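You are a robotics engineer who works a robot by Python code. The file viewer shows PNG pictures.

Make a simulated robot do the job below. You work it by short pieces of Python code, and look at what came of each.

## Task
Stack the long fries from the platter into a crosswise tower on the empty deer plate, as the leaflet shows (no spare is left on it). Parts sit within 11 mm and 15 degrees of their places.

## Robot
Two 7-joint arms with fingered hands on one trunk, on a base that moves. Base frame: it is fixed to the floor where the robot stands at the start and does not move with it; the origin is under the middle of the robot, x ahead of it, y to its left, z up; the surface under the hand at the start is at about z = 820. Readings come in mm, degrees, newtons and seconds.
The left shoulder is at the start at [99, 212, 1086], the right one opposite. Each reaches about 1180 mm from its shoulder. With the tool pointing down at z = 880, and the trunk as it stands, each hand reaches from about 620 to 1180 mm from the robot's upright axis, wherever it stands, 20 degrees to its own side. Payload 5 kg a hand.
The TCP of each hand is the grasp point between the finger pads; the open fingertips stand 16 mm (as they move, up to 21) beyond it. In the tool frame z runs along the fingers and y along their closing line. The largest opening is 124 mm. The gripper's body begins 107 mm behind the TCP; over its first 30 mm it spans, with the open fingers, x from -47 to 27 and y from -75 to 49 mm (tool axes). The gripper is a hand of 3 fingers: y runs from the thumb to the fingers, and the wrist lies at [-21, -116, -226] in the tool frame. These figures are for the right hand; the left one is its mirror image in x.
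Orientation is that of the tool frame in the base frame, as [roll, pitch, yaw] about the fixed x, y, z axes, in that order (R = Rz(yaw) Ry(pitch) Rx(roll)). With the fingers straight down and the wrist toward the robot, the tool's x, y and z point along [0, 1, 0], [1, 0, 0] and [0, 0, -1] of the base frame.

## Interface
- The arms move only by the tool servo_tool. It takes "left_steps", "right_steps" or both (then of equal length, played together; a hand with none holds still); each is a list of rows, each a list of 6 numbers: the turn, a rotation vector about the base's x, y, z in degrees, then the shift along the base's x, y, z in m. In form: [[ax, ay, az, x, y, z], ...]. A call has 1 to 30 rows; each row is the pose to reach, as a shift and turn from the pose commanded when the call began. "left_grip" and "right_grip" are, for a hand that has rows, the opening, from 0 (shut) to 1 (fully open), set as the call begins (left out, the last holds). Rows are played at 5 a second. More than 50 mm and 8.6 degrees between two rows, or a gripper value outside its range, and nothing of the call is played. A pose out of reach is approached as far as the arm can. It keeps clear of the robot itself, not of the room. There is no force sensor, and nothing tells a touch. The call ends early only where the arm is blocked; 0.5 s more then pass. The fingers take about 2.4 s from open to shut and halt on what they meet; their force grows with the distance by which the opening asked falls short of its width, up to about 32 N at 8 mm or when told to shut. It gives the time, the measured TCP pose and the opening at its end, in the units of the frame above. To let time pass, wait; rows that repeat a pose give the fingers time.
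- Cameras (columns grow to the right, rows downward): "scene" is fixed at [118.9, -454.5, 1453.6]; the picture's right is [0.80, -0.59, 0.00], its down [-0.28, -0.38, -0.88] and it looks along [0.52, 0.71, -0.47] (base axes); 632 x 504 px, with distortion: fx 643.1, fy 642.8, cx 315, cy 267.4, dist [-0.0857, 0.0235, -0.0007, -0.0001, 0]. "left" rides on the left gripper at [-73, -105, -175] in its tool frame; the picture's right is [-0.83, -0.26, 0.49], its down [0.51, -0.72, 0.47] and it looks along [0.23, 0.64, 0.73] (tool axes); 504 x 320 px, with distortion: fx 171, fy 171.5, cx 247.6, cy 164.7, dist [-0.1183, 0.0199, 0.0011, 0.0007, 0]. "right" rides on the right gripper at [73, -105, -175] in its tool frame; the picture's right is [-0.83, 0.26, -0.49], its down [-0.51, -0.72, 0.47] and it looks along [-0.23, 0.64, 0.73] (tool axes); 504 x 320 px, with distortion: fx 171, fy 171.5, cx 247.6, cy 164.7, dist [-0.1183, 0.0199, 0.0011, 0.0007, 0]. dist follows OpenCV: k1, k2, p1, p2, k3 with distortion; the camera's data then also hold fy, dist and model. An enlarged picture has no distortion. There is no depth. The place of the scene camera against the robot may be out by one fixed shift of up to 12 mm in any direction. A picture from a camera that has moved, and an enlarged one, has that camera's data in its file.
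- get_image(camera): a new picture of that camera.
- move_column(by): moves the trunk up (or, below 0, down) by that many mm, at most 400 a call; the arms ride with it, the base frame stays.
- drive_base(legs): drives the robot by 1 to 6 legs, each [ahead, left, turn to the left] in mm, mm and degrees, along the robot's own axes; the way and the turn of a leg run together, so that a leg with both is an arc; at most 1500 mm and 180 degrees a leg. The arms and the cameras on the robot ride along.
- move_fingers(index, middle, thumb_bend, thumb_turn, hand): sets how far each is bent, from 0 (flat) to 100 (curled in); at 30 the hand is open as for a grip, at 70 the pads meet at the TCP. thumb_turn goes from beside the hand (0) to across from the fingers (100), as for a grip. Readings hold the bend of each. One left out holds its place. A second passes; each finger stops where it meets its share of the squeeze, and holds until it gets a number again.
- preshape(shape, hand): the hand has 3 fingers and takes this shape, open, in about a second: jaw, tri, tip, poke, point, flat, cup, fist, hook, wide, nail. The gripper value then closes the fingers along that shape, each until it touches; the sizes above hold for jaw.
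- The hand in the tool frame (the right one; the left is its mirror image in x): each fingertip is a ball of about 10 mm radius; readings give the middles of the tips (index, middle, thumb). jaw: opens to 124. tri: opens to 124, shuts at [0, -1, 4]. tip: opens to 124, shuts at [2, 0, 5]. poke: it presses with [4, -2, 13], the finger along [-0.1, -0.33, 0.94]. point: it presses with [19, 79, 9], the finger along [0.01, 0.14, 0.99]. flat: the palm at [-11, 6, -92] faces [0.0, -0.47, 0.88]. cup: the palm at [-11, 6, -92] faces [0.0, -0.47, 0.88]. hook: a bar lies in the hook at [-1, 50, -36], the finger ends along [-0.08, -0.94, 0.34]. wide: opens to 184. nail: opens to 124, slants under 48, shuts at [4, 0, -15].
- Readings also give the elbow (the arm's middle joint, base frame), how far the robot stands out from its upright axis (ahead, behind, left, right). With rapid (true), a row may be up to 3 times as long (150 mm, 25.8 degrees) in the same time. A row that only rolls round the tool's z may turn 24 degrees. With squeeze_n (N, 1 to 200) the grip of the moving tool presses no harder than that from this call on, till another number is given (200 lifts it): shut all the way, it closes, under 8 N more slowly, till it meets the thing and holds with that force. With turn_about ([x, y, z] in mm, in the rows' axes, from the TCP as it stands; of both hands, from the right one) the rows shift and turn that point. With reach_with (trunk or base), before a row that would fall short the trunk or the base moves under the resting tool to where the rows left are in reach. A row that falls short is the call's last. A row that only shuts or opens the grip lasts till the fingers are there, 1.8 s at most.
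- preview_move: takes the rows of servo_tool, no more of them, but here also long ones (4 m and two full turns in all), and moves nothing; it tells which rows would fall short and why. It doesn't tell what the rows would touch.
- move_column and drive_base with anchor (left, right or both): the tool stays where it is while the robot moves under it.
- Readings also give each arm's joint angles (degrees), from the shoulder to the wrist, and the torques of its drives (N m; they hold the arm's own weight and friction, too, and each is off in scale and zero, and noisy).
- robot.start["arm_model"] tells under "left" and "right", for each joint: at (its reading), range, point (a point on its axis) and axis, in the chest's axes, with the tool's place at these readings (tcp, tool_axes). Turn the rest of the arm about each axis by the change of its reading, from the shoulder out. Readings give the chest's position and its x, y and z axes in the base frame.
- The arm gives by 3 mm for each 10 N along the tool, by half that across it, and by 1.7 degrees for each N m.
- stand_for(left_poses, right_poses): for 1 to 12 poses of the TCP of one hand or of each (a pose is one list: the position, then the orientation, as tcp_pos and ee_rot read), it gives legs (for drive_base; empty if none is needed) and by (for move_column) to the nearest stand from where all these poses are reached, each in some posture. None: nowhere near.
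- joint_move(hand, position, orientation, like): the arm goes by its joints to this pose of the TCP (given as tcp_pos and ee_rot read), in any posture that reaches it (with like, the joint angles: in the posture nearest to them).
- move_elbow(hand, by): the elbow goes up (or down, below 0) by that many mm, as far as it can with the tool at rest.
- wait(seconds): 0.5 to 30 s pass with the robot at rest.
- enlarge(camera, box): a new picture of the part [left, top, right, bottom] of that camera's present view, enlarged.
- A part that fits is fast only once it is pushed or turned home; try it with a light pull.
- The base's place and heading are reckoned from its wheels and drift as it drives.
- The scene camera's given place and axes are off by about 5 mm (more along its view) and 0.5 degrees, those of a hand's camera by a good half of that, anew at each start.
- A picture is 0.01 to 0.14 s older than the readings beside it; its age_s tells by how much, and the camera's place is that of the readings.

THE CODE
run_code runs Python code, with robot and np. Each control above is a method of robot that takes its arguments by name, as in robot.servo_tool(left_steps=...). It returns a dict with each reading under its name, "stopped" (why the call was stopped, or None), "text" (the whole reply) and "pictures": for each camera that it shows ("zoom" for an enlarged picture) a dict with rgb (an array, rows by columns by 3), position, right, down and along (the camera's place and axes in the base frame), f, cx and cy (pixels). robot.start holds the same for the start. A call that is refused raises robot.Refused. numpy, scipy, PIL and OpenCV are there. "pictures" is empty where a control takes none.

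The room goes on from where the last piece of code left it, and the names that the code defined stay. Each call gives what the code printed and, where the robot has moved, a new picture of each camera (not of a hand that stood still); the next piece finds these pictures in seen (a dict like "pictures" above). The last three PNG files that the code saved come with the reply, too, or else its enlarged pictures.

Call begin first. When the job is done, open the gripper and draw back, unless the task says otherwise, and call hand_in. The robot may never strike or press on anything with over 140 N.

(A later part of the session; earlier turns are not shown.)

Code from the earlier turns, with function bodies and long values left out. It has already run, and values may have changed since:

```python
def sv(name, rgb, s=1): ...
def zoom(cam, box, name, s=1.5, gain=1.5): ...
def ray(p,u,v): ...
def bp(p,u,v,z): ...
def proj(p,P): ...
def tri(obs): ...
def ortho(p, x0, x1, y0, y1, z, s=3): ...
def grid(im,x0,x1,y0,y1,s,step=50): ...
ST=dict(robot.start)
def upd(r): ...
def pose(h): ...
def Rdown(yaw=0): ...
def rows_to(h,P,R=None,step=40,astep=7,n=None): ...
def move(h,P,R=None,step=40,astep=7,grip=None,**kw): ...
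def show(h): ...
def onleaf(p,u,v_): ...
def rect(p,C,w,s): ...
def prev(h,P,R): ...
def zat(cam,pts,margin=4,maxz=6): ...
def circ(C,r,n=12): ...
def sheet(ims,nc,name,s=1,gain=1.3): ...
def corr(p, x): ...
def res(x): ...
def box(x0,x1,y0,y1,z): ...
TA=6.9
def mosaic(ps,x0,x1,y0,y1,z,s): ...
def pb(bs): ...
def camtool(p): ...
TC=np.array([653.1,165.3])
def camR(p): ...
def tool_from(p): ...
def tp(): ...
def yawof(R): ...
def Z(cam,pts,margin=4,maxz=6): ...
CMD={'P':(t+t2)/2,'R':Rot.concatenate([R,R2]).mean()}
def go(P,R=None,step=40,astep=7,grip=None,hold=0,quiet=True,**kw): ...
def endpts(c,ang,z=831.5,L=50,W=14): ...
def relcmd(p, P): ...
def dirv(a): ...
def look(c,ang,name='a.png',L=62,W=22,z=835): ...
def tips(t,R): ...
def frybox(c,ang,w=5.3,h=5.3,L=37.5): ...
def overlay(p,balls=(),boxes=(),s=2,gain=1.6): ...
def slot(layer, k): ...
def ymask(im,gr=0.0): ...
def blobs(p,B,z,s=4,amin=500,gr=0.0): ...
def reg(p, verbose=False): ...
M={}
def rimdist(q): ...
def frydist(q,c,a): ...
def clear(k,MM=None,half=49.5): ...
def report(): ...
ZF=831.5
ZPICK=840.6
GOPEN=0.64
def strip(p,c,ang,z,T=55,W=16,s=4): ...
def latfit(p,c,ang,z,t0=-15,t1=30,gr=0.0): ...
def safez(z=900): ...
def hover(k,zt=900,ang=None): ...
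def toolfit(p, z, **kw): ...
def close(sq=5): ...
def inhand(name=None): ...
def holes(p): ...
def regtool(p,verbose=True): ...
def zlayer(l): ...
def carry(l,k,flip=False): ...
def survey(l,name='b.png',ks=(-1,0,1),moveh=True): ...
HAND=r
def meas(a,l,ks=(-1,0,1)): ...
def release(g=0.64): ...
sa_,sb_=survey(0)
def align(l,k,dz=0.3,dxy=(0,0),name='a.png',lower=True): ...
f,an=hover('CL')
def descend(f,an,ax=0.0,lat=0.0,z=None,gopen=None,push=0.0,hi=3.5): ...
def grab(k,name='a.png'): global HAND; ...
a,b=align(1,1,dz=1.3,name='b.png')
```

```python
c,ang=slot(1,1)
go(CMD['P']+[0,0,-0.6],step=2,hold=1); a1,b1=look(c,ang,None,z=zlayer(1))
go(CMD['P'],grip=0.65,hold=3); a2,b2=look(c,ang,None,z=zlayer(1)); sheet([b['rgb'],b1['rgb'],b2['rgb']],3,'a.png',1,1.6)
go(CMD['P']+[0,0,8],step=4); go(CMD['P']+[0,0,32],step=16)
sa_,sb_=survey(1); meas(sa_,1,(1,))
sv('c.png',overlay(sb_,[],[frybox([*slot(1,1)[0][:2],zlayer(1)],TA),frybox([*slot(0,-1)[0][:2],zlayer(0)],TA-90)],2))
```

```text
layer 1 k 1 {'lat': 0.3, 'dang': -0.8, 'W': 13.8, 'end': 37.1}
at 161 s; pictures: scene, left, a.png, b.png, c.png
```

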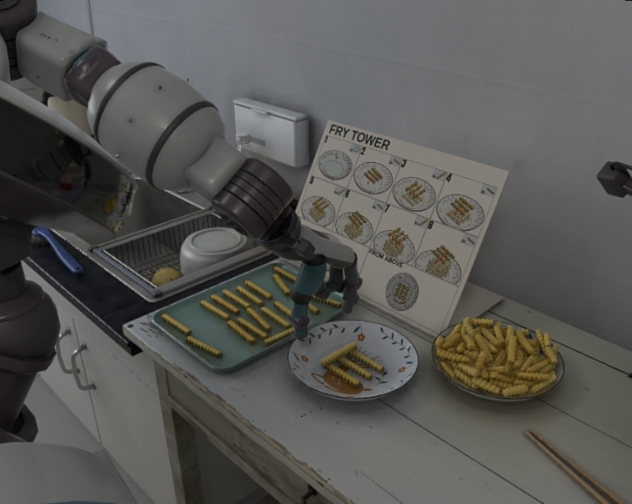

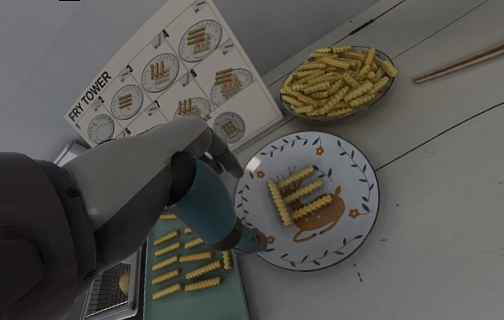

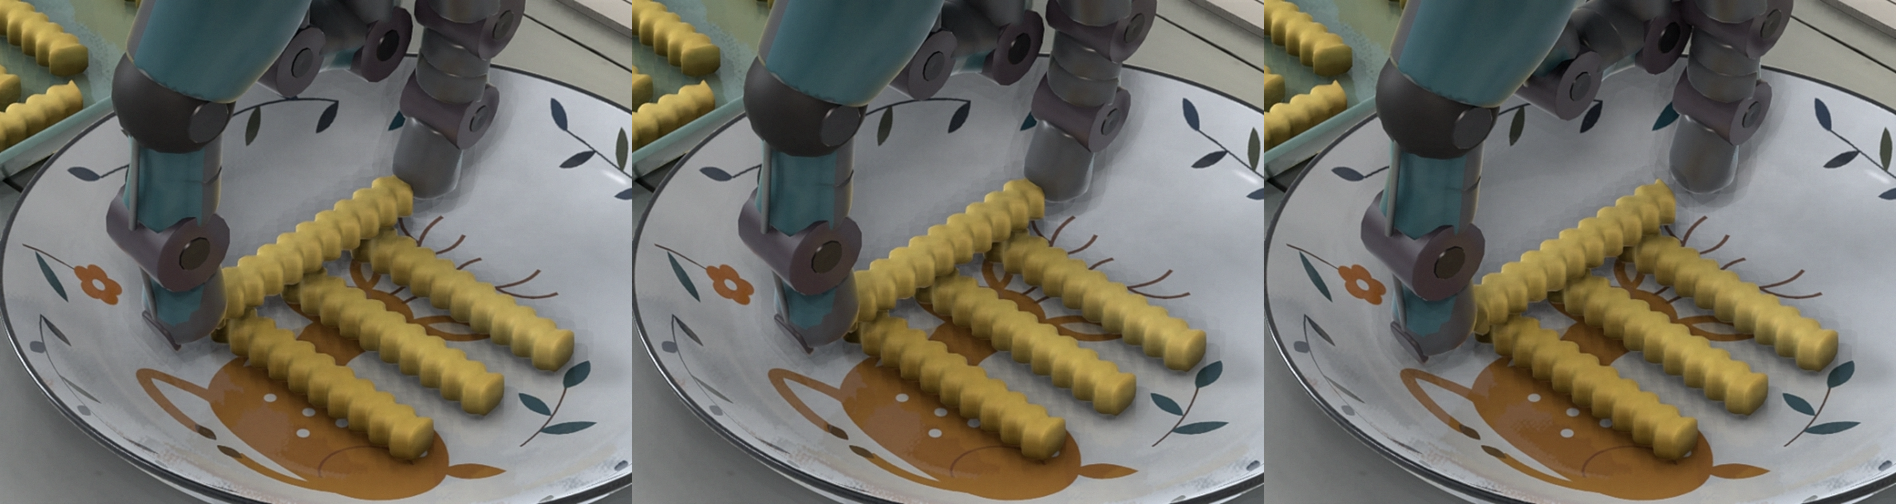

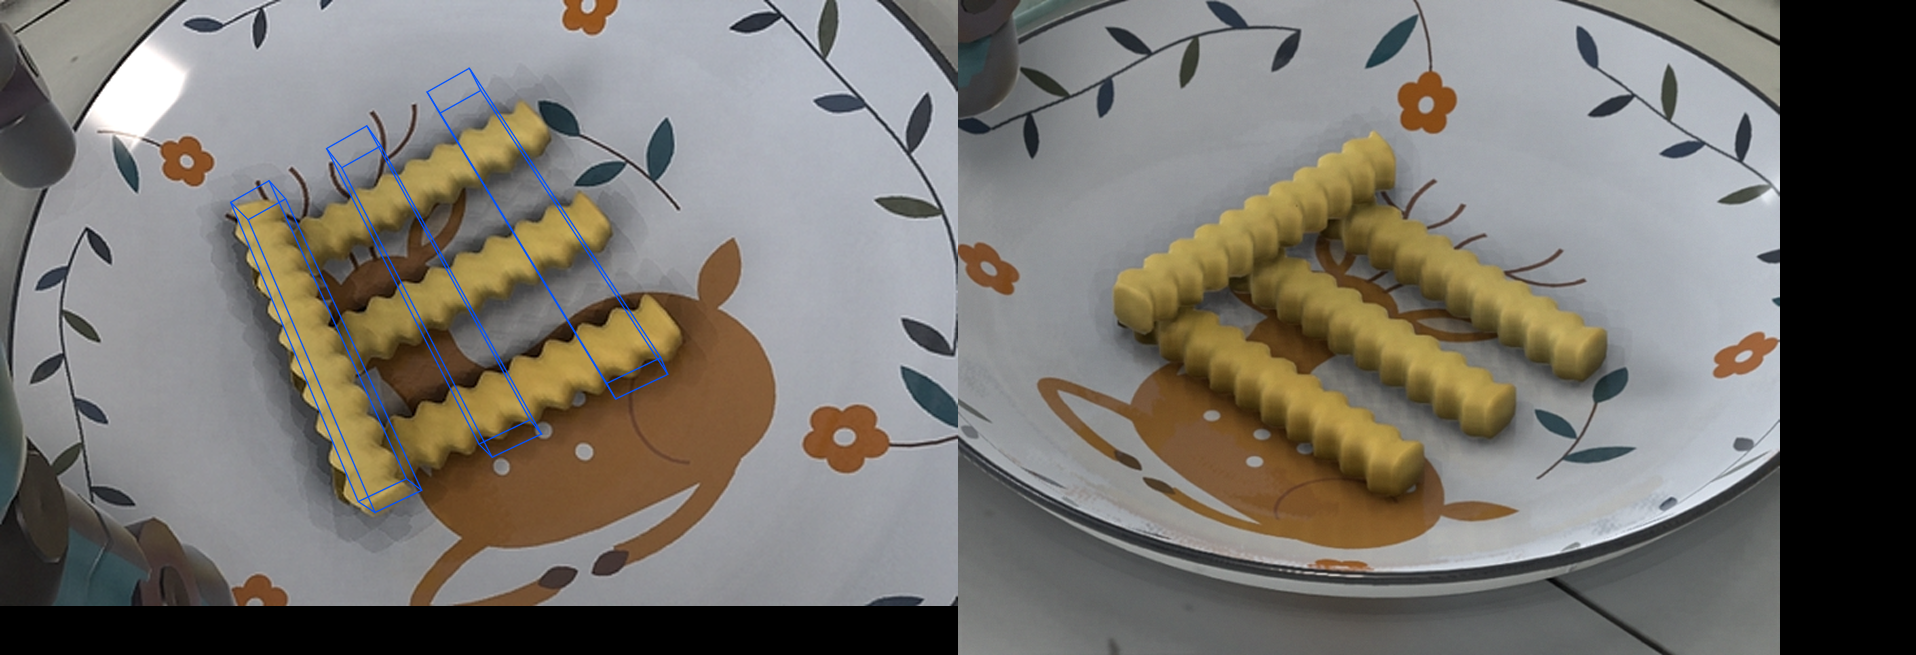

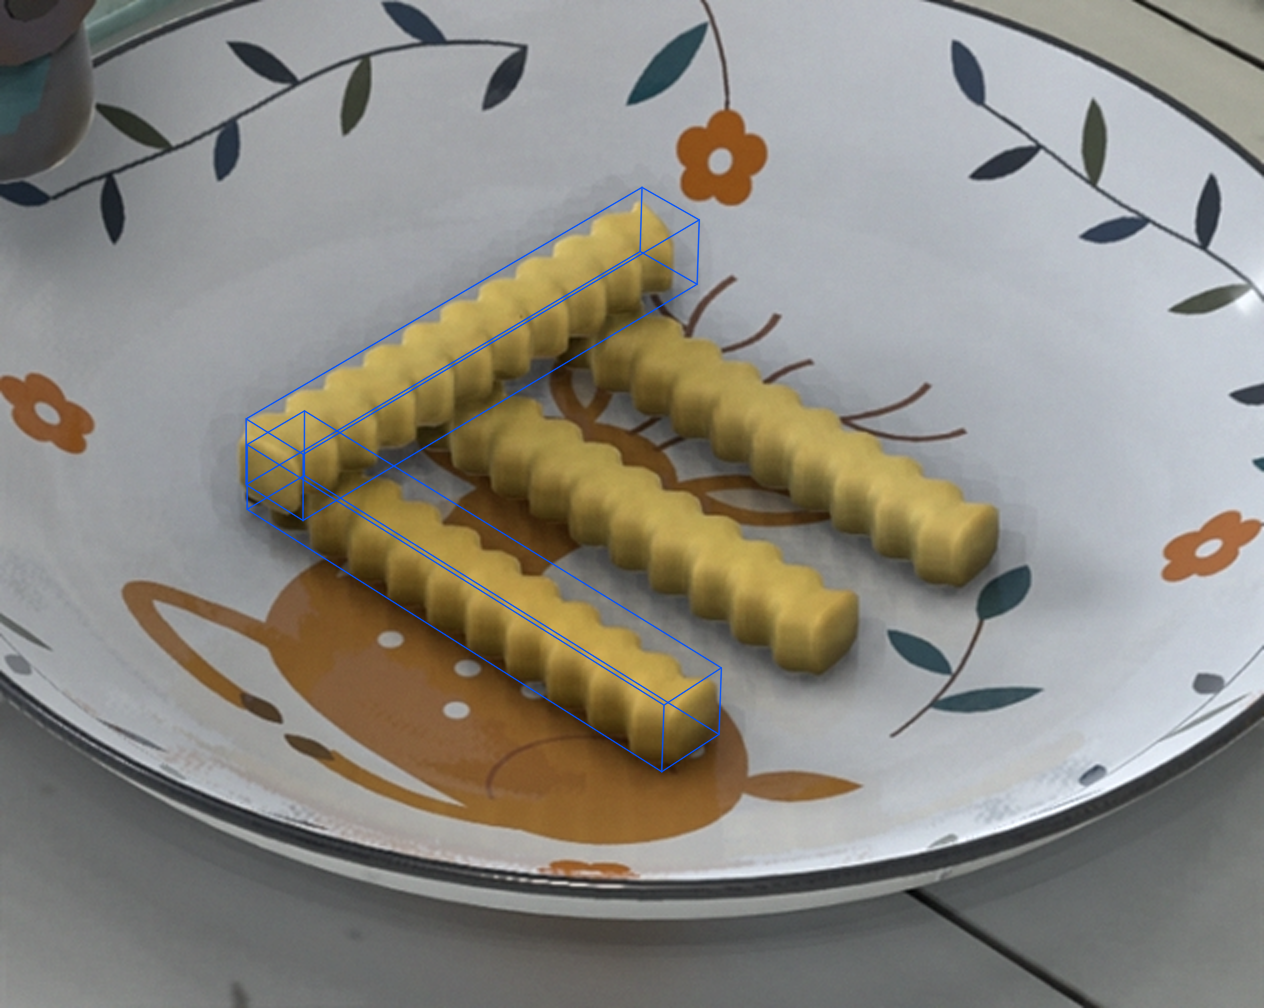

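```python
LH=10.2
def slide(k,d,hi=4.0,dang=0.0,name='c.png',ax=0.0):
    f,an=hover(k); descend(f,an,z=ZPICK+hi,ax=ax); close(2.5)
    a0,b0=look(f,an,None)
    go(CMD['P']+[d[0],d[1],0],an+dang,step=5,astep=3,hold=1); go(CMD['P'],grip=GOPEN,hold=3)
    f=f+[d[0],d[1],0]+ax*dirv(an); a1,b1=look(f,an,None)
    sheet([b0['rgb'],b1['rgb']],2,name,1.1,1.6)
    go(CMD['P']+[0,0,12],step=6); M[k]=[f[:2],an+dang]
slide('CR',(-36,-0.5),hi=4.2)
f,an=hover('CR'); print(clear('CR'))
```

```text
CR seen [619.  303.7] L 76.7 W 10.5 cmd [619.2 304.5 831.9] 2.4
  close look {'lat': 0.2, 'dang': -0.2, 'W': 11.2, 'end': 38.9}
at [619.3 304.9 844.8] err [ 0.2  1.6 -0.4] [-0.2  0.1 -0.3] w 81.1
  shut 70.5 [-0.5, 43.3, 5.1] [0.3, -46.9, 4.5]
CR seen [581.4 304. ] L 76.5 W 10.5 cmd [582.  303.9 831.6] 2.5
[(7.8, 'rim'), (-0.0, 'rim')]
at 176 s; pictures: scene, left, c.png
```

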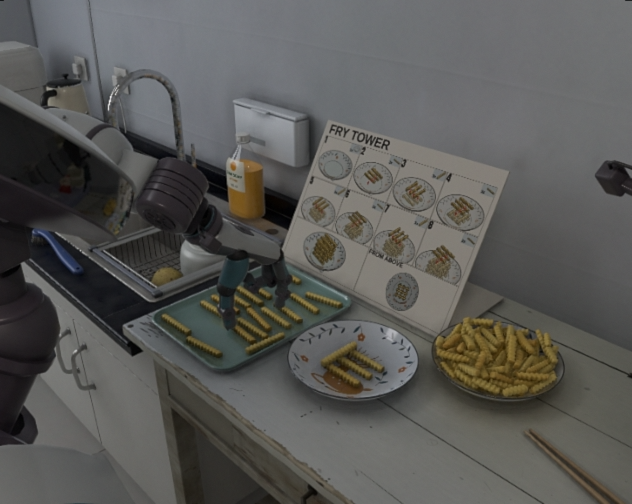

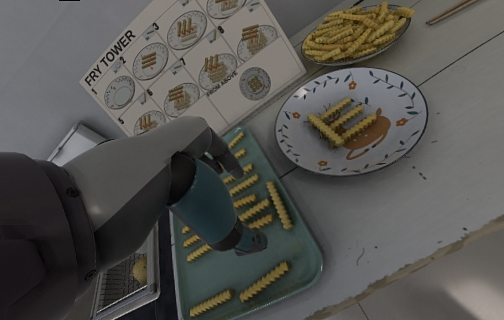

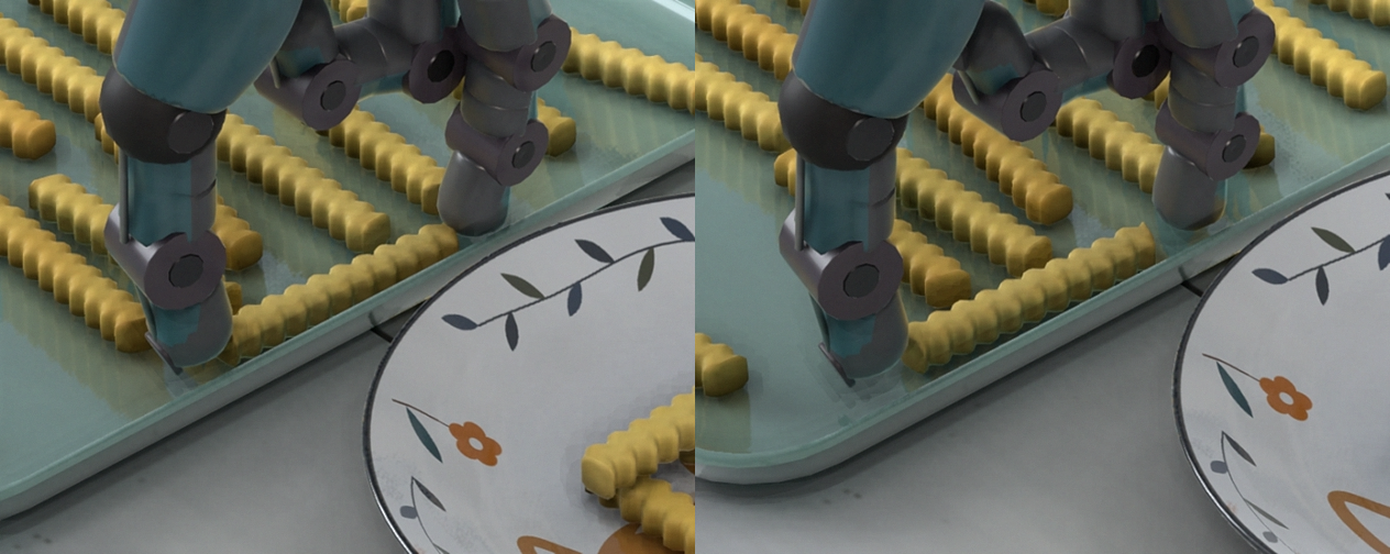

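```python
descend(f,an,lat=0.7,z=841.0); grab('CR'); carry(1,0); a,b=align(1,0,dz=0.9,dxy=(1.0,0),name='c.png'); release(0.65); sa_,sb_=survey(1)
```

```text
close look {'lat': -1.1, 'dang': -0.8, 'W': 11.0, 'end': 37.9}
at [581.2 304.4 841. ] err [1.6 0.2 0.9] [-0.2  0.2  0.1] w 80.8
  shut 71.8 [-0.1, 44.3, 4.9] [-0.3, -47.2, 4.2]
  in hand {'lat': -0.4, 'dang': -0.9, 'W': 11.1, 'end': 37.9} w 71.8
  in hand {'lat': 0.4, 'dang': -2.9, 'W': 11.9, 'end': 37.9} w 71.7
reg 5 [ 0.02 -0.41  0.85  0.02 -0.01  0.03]
  fit {'lat': -0.7, 'dang': 0.2, 'W': 14.4, 'end': 37.9} fry at [652.7 165.4 854.4] want [654.1 165.3] yaw 3.9 tcp-cmd [ 0.4 -0.  -0.8]
at [655.3 165.3 856. ] err [ 1.7  0.1 -0.5] [-0.2  0.1 -0.2] w 71.6
at 191 s; pictures: scene, left, a.png, c.png, b.png
```

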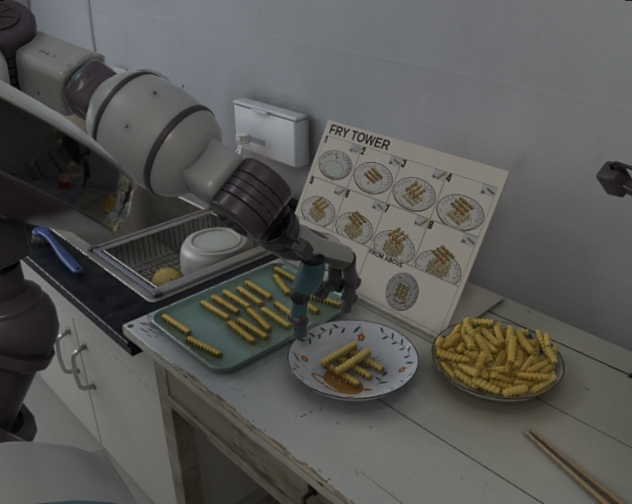

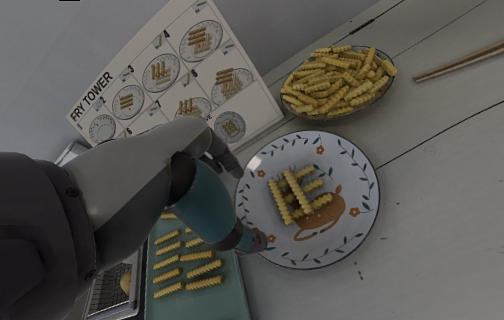

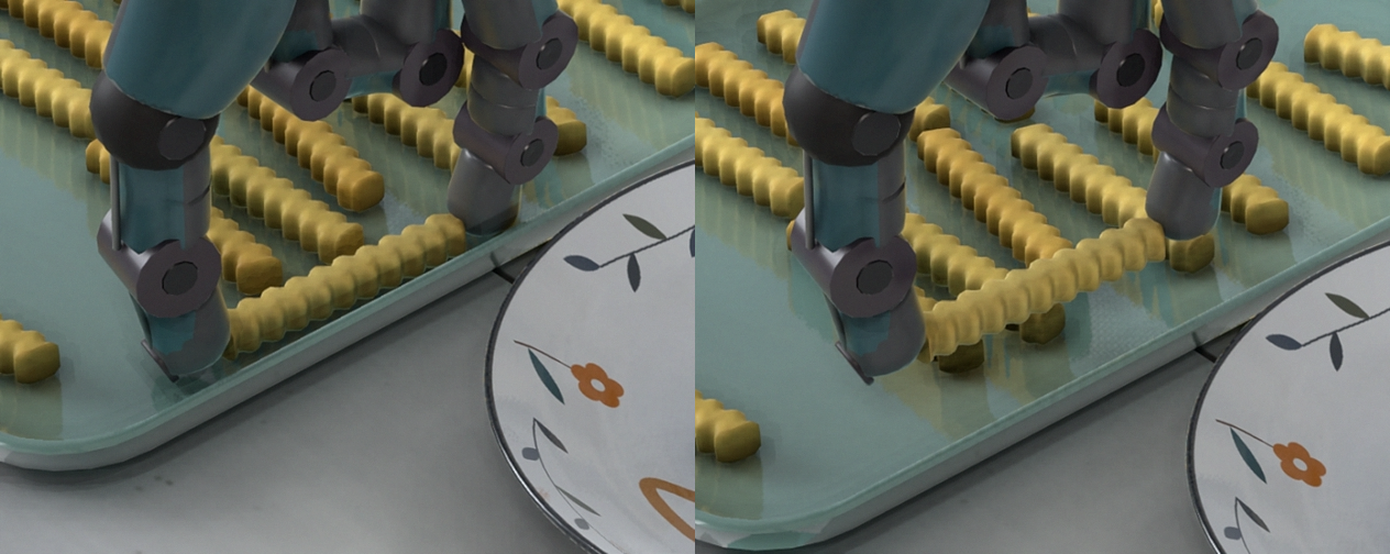

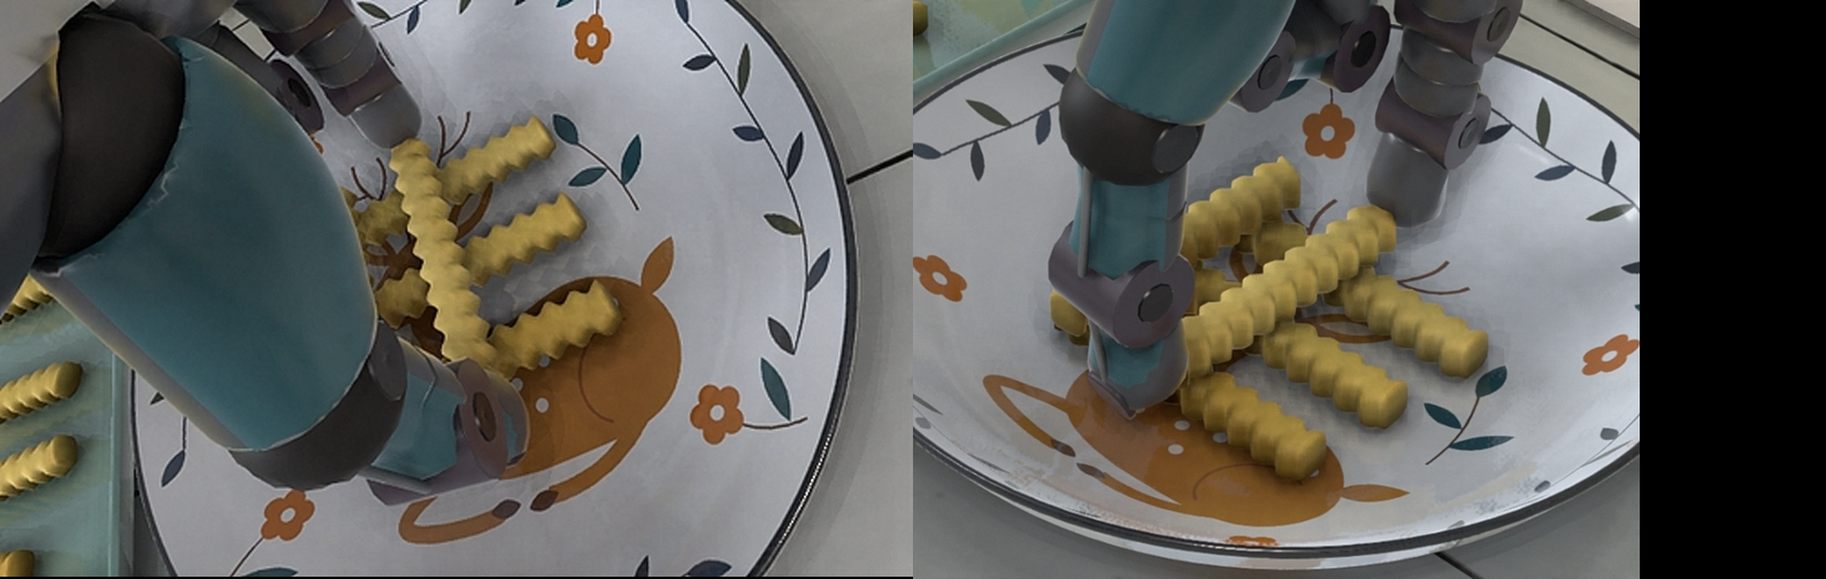

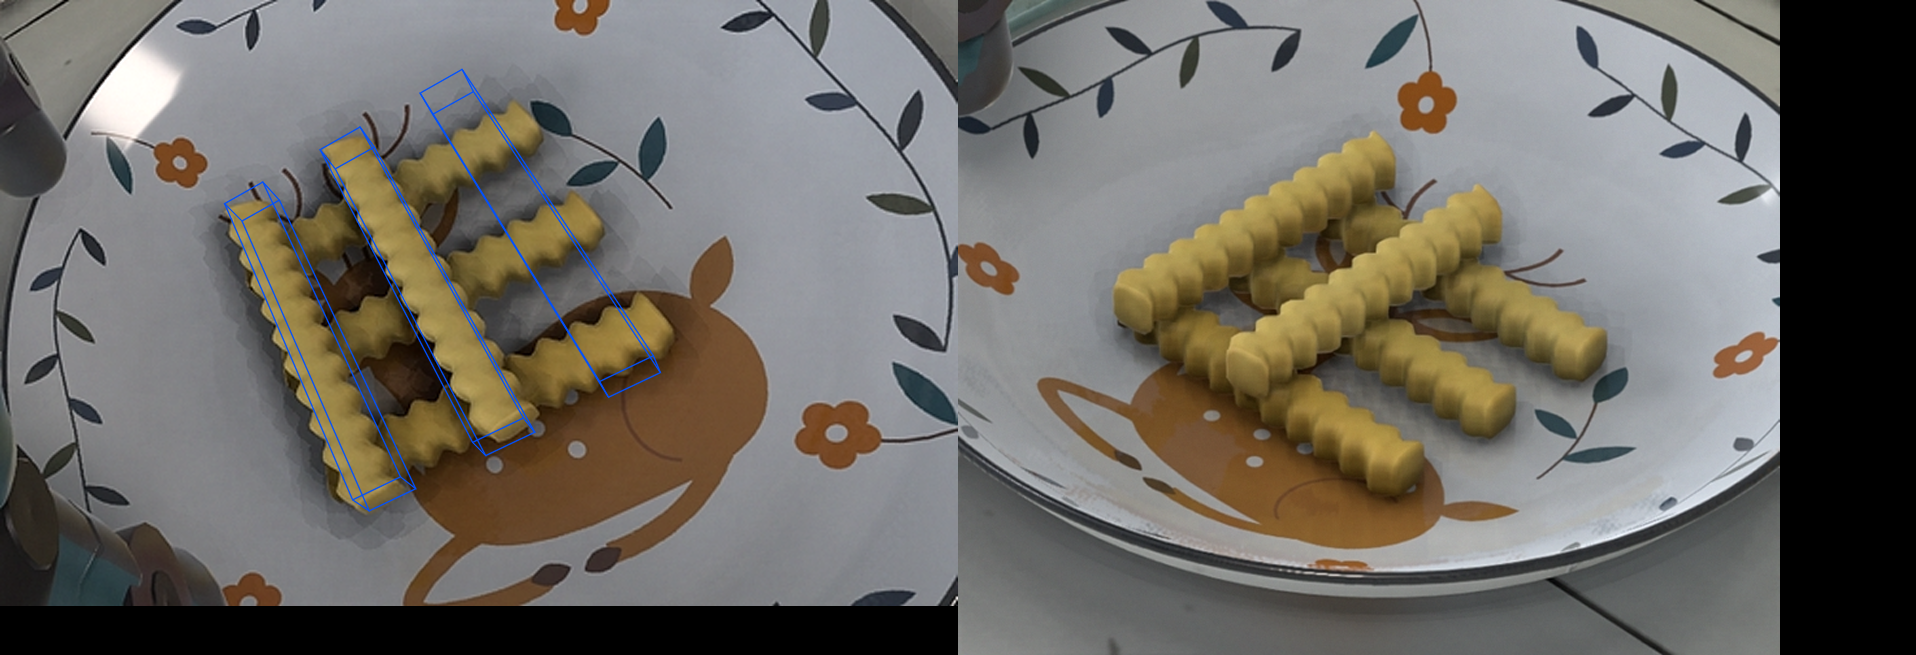

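```python
def grab(k,name='a.png'):
    global HAND
    close(); 
    assert 67<ST['left_gripper_width']<76
    r0,a1,b1=inhand(None); go(CMD['P']+[0,0,24],step=6); r1,a2,b2=inhand(None)
    HAND=dict(r0); HAND['dang']=float(np.clip(r0['dang'],-1.2,0.5)); HAND['lat']=float(np.clip(r0['lat'],-1.5,1))
    sheet([b1['rgb'],b2['rgb']],2,name,1.1,1.6)
    assert 67<ST['left_gripper_width']<76
    del M[k]
print(clear('L5'))
f,an=hover('L5'); descend(f,an,lat=0.7,ax=-0.5); grab('L5'); carry(1,-1); a,b=align(1,-1,dz=0.6,dxy=(0.5,0),name='c.png'); release(0.65); sa_,sb_=survey(1); report()
```

```text
[(-1.2, 'rim'), (2.1, 'R4')]
L5 seen [587.3 448.7] L 76.5 W 11.5 cmd [588.9 447.9 833.3] -82.9
  close look {'lat': -1.4, 'dang': -0.1, 'W': 12.4, 'end': 39.4}
at [589.1 448.3 840.6] err [0.8 0.1 0.2] [-0.   0.1 -0.2] w 79.7
  shut 70.2 [-0.1, 44.6, 5.5] [-0.1, -46.4, 4.4]
  in hand {'lat': -1.0, 'dang': -0.3, 'W': 12.5, 'end': 39.9} w 70.2
  in hand {'lat': -0.3, 'dang': 0.9, 'W': 13.5, 'end': 39.6} w 70.2
reg 3 [-0.61 -1.   -0.23  0.01 -0.09  0.03]
  fit {'lat': -0.4, 'dang': -0.5, 'W': 15.1, 'end': 37.1} fry at [655.7 138.9 854.1] want [656.7 139.4] yaw 6.5 tcp-cmd [-0.4  0.7 -1.4]
at [658.1 140.  856. ] err [ 0.4  0.6 -1.2] [-0.2  0.2 -0.1] w 70.1
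L1 [487.8 444.1] -80.7 [(-7.5, 'rim'), (-4.0, 'R1')]
L4 [565.  443.6] -80.7 [(2.9, 'rim'), (-7.4, 'R3')]
L6 [615.3 454.3] -83.3 [(-1.8, 'rim'), (-9.0, 'R5')]
L7 [641.4 449.8] -86.2 [(6.0, 'rim'), (-4.1, 'R6')]
L8 [666.3 459. ] -85.5 [(-0.2, 'rim'), (0.7, 'R7')]
L9 [712.8 448.3] -104.6 [(-0.8, 'L10'), (-9.8, 'R8')]
L10 [742.1 471.9] -85.3 [(-4.3, 'rim'), (15.5, 'rim')]
R1 [494.9 356.5] -74.1 [(-2.6, 'L1'), (16.9, 'rim')]
R3 [566.8 356.4] -87.3 [(-8.8, 'L4'), (8.6, 'rim')]
R4 [587.8 354.3] -82.7 [(-3.4, 'L4'), (3.8, 'rim')]
R5 [612.1 371.9] -94.2 [(-12.1, 'L6'), (1.0, 'R4')]
R6 [639.  357.8] -85.7 [(-4.0, 'L7'), (1.1, 'rim')]
R7 [666.5 361.9] -88.7 [(0.4, 'L8'), (2.1, 'rim')]
R8 [707.6 365.8] -87.4 [(-13.1, 'L9'), (1.0, 'rim')]
R9 [742.6 356.2] -69.7 [(4.0, 'R8'), (-11.5, 'rim')]
at 212 s; pictures: scene, a.png, c.png, b.png
```

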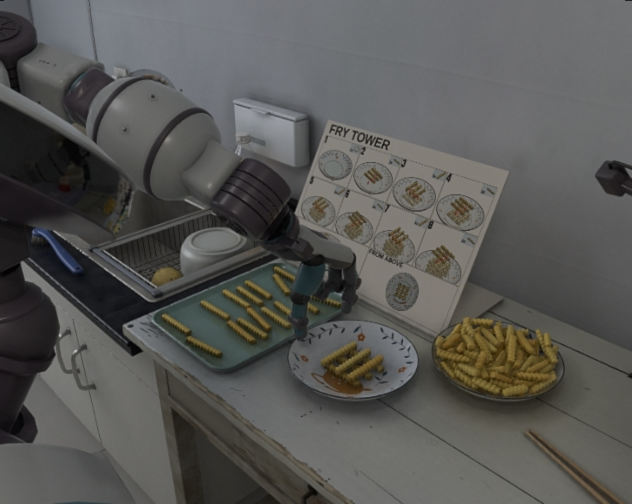

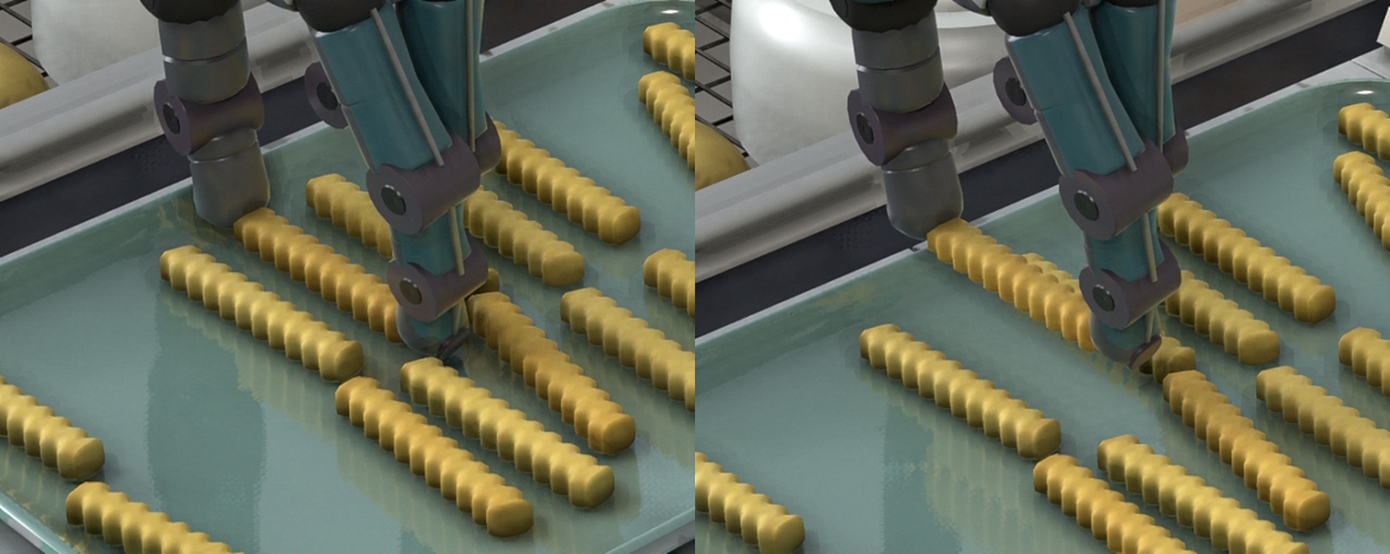

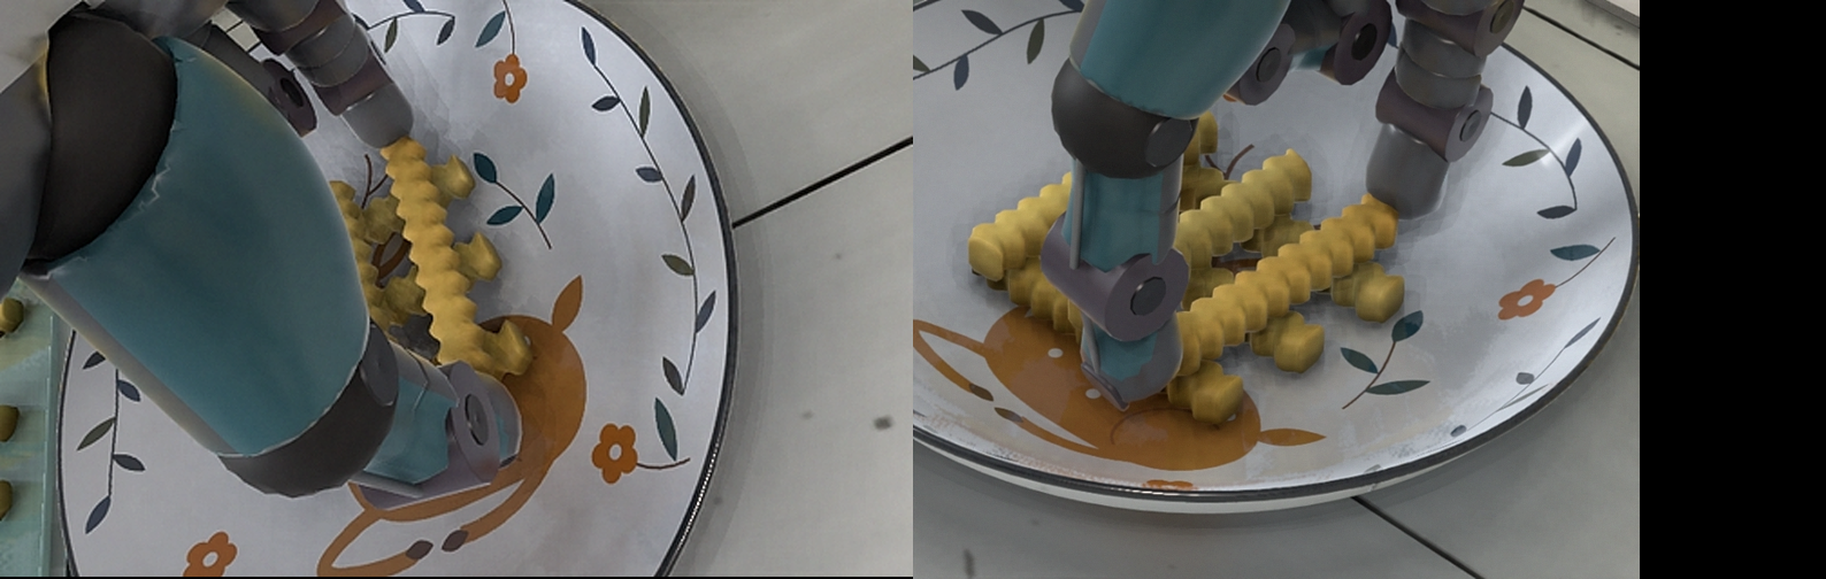

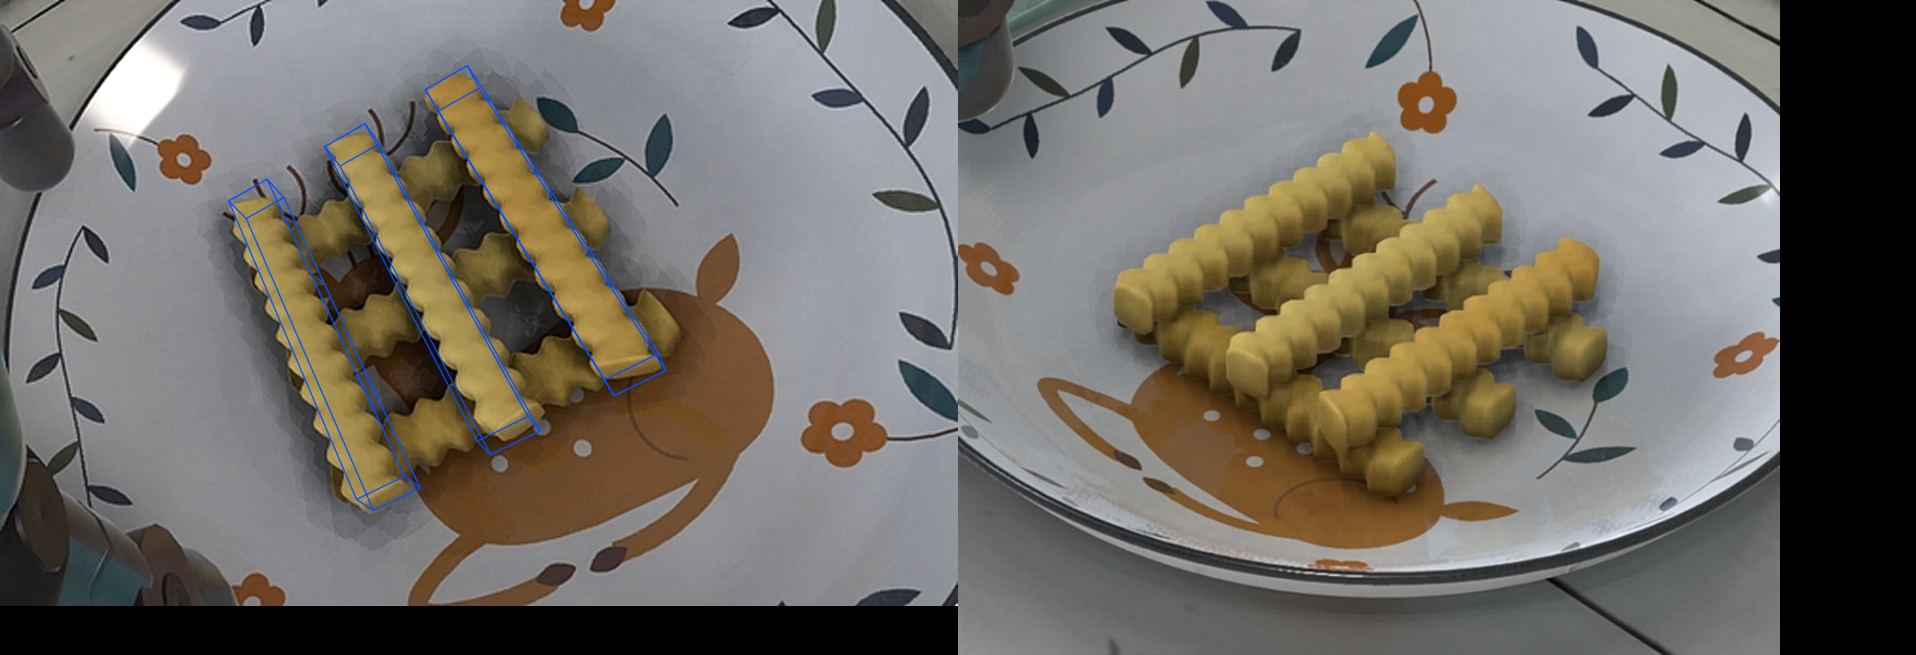

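```python
GOPEN=0.63
f,an=hover('L8'); descend(f,an,lat=0.7,ax=-0.6); grab('L8'); carry(2,1); a,b=align(2,1,dz=0.6,name='c.png'); release(0.65); sa_,sb_=survey(2)
```

```text
L8 seen [664.3 455.6] L 76.1 W 11.1 cmd [664.6 455.7 832.3] -85.4
  close look {'lat': -0.6, 'dang': -0.2, 'W': 11.9, 'end': 39.1}
at [665.5 456.6 840.6] err [0.9 0.  0.2] [0.1 0.2 0. ] w 78.8
  shut 70.7 [0.3, 44.1, 4.8] [0.1, -46.9, 3.3]
  in hand {'lat': -1.5, 'dang': -0.2, 'W': 12.0, 'end': 39.4} w 70.7
  in hand {'lat': -1.8, 'dang': 0.1, 'W': 11.7, 'end': 38.9} w 70.5
reg 4 [-0.46  0.03 -0.03 -0.02 -0.07 -0.02]
  fit {'lat': -2.7, 'dang': 0.4, 'W': 13.1, 'end': 38.9} fry at [678.1 169.2 864.4] want [679.  168.4] yaw -83.4 tcp-cmd [ 0.8 -0.  -1.1]
at [680.  166.9 866.1] err [ 0.8  0.1 -0.1] [ 0.1 -0.1  0.2] w 71.1
at 232 s; pictures: scene, left, a.png, c.png, b.png
```

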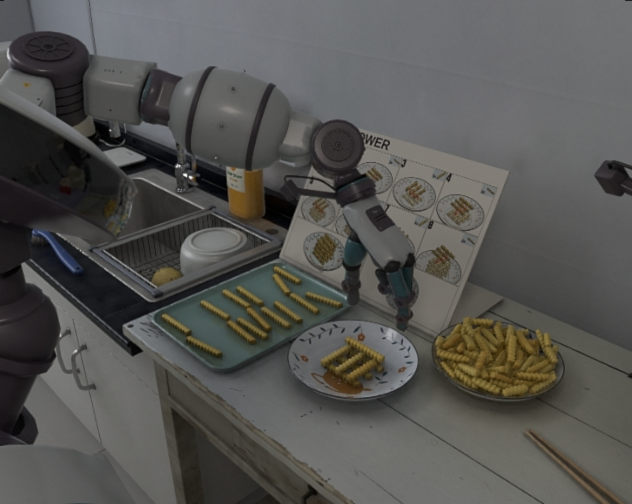

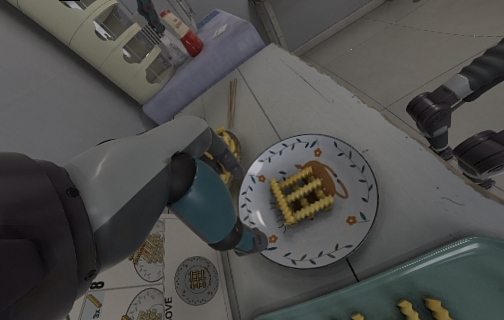

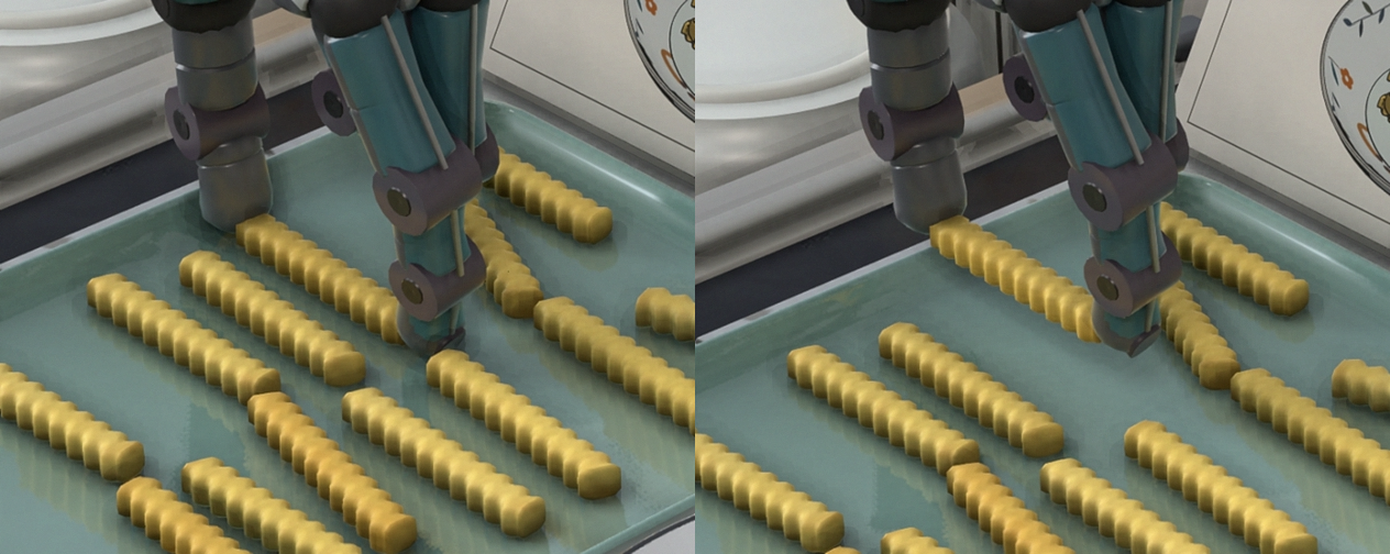

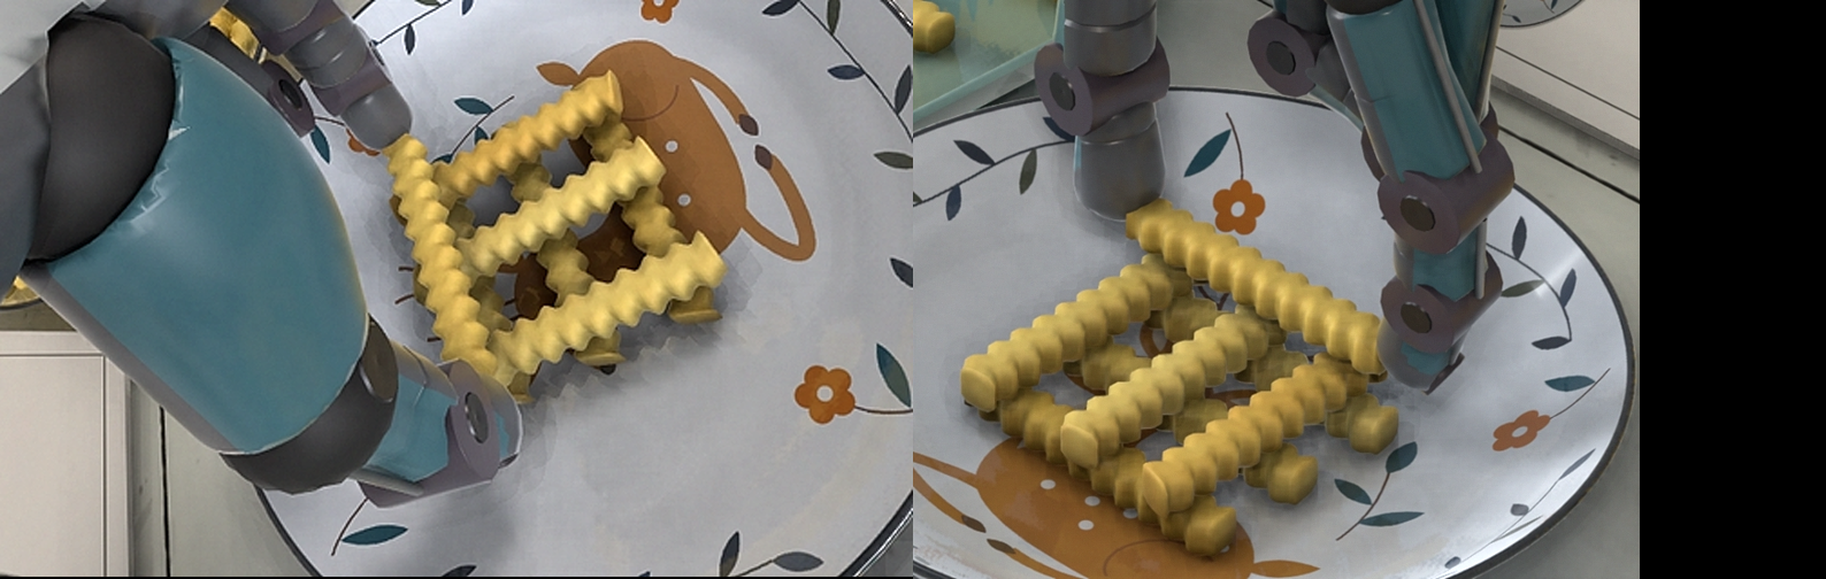

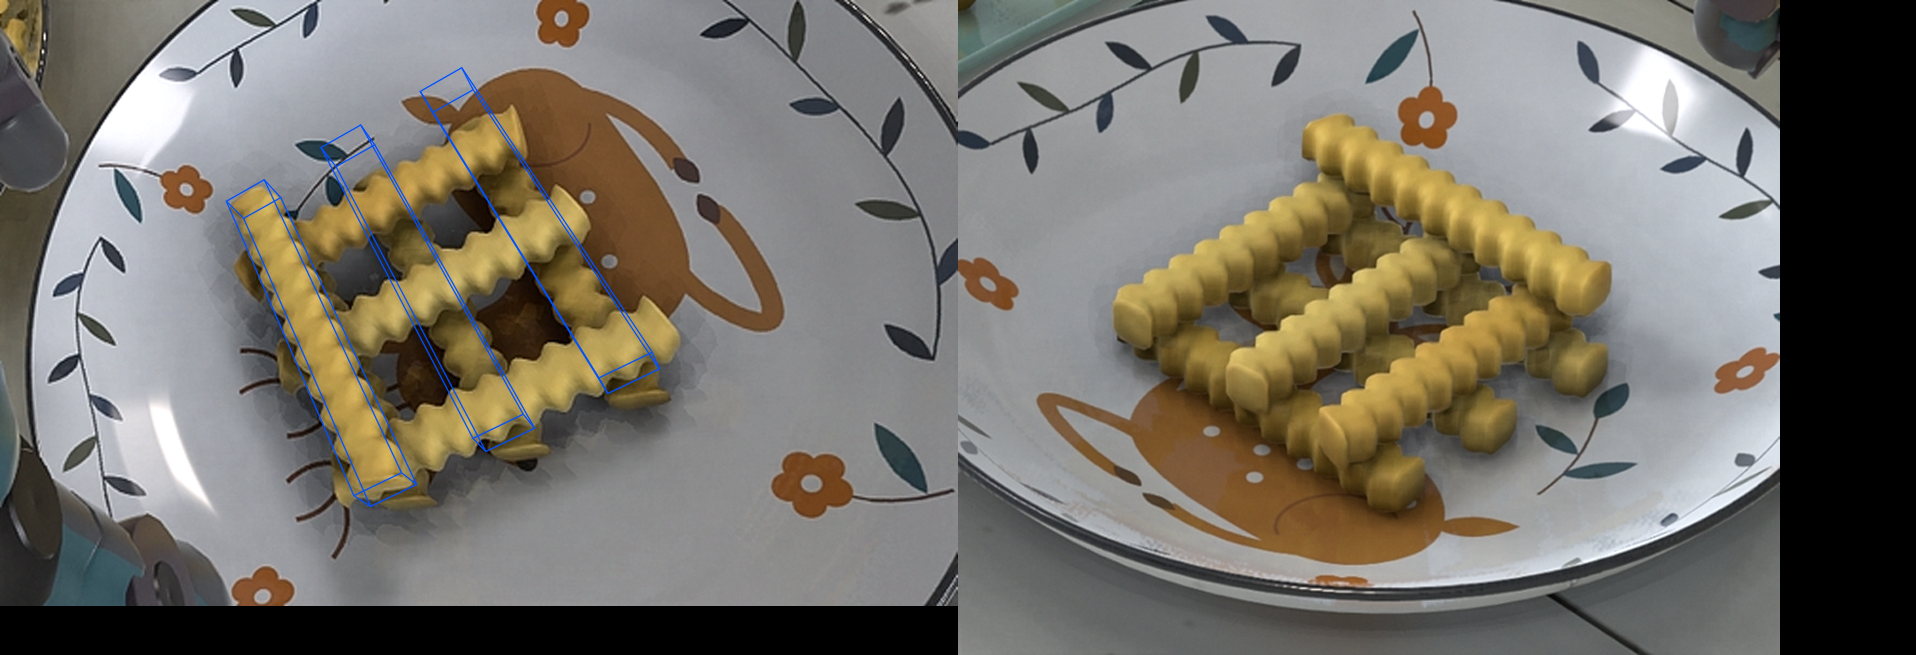

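```python
print(clear('R7'))
f,an=hover('R7'); descend(f,an,lat=0.7,ax=-0.6); grab('R7'); carry(2,0); a,b=align(2,0,dz=0.6,name='c.png'); release(0.65); sa_,sb_=survey(2); report()
```

```text
[(6.1, 'L7'), (2.1, 'rim')]
R7 seen [663.9 358.9] L 76.8 W 10.9 cmd [664.8 359.5 831. ] -89.0
  close look {'lat': -1.7, 'dang': 0.0, 'W': 11.4, 'end': 39.4}
at [664.7 360.  840.6] err [ 1.4  0.4 -1. ] [0.1 0.4 0.2] w 78.9
  shut 70.2 [-0.6, 44.1, 5.6] [-0.6, -47.6, 4.3]
  in hand {'lat': -0.5, 'dang': -0.1, 'W': 11.8, 'end': 38.6} w 70.2
  in hand {'lat': -0.6, 'dang': -0.5, 'W': 11.5, 'end': 38.1} w 70.1
reg 5 [-0.12 -0.39 -0.44  0.01 -0.03 -0.06]
  fit {'lat': -0.4, 'dang': -0.9, 'W': 16.5, 'end': 37.9} fry at [653.2 166.4 864.2] want [653.1 165.3] yaw -83.2 tcp-cmd [ 0.8  0.1 -1.1]
at [653.1 163.4 866.3] err [ 0.1  0.2 -1.1] [ 0.1  0.  -0.2] w 69.8
L1 [487.8 444.1] -80.7 [(-7.5, 'rim'), (-4.0, 'R1')]
L4 [565.  443.6] -80.7 [(2.9, 'rim'), (-7.4, 'R3')]
L6 [615.3 454.3] -83.3 [(-1.8, 'rim'), (-9.0, 'R5')]
L7 [641.4 449.8] -86.2 [(6.0, 'rim'), (-4.1, 'R6')]
L9 [712.8 448.3] -104.6 [(-0.8, 'L10'), (-9.8, 'R8')]
L10 [742.1 471.9] -85.3 [(-4.3, 'rim'), (15.5, 'rim')]
R1 [494.9 356.5] -74.1 [(-2.6, 'L1'), (16.9, 'rim')]
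R3 [566.8 356.4] -87.3 [(-8.8, 'L4'), (8.6, 'rim')]
R4 [587.8 354.3] -82.7 [(-3.4, 'L4'), (3.8, 'rim')]
R5 [612.1 371.9] -94.2 [(-12.1, 'L6'), (1.0, 'R4')]
R6 [639.  357.8] -85.7 [(-4.0, 'L7'), (1.1, 'rim')]
R8 [707.6 365.8] -87.4 [(-13.1, 'L9'), (1.0, 'rim')]
R9 [742.6 356.2] -69.7 [(4.0, 'R8'), (-11.5, 'rim')]
at 250 s; pictures: scene, a.png, c.png, b.png
```

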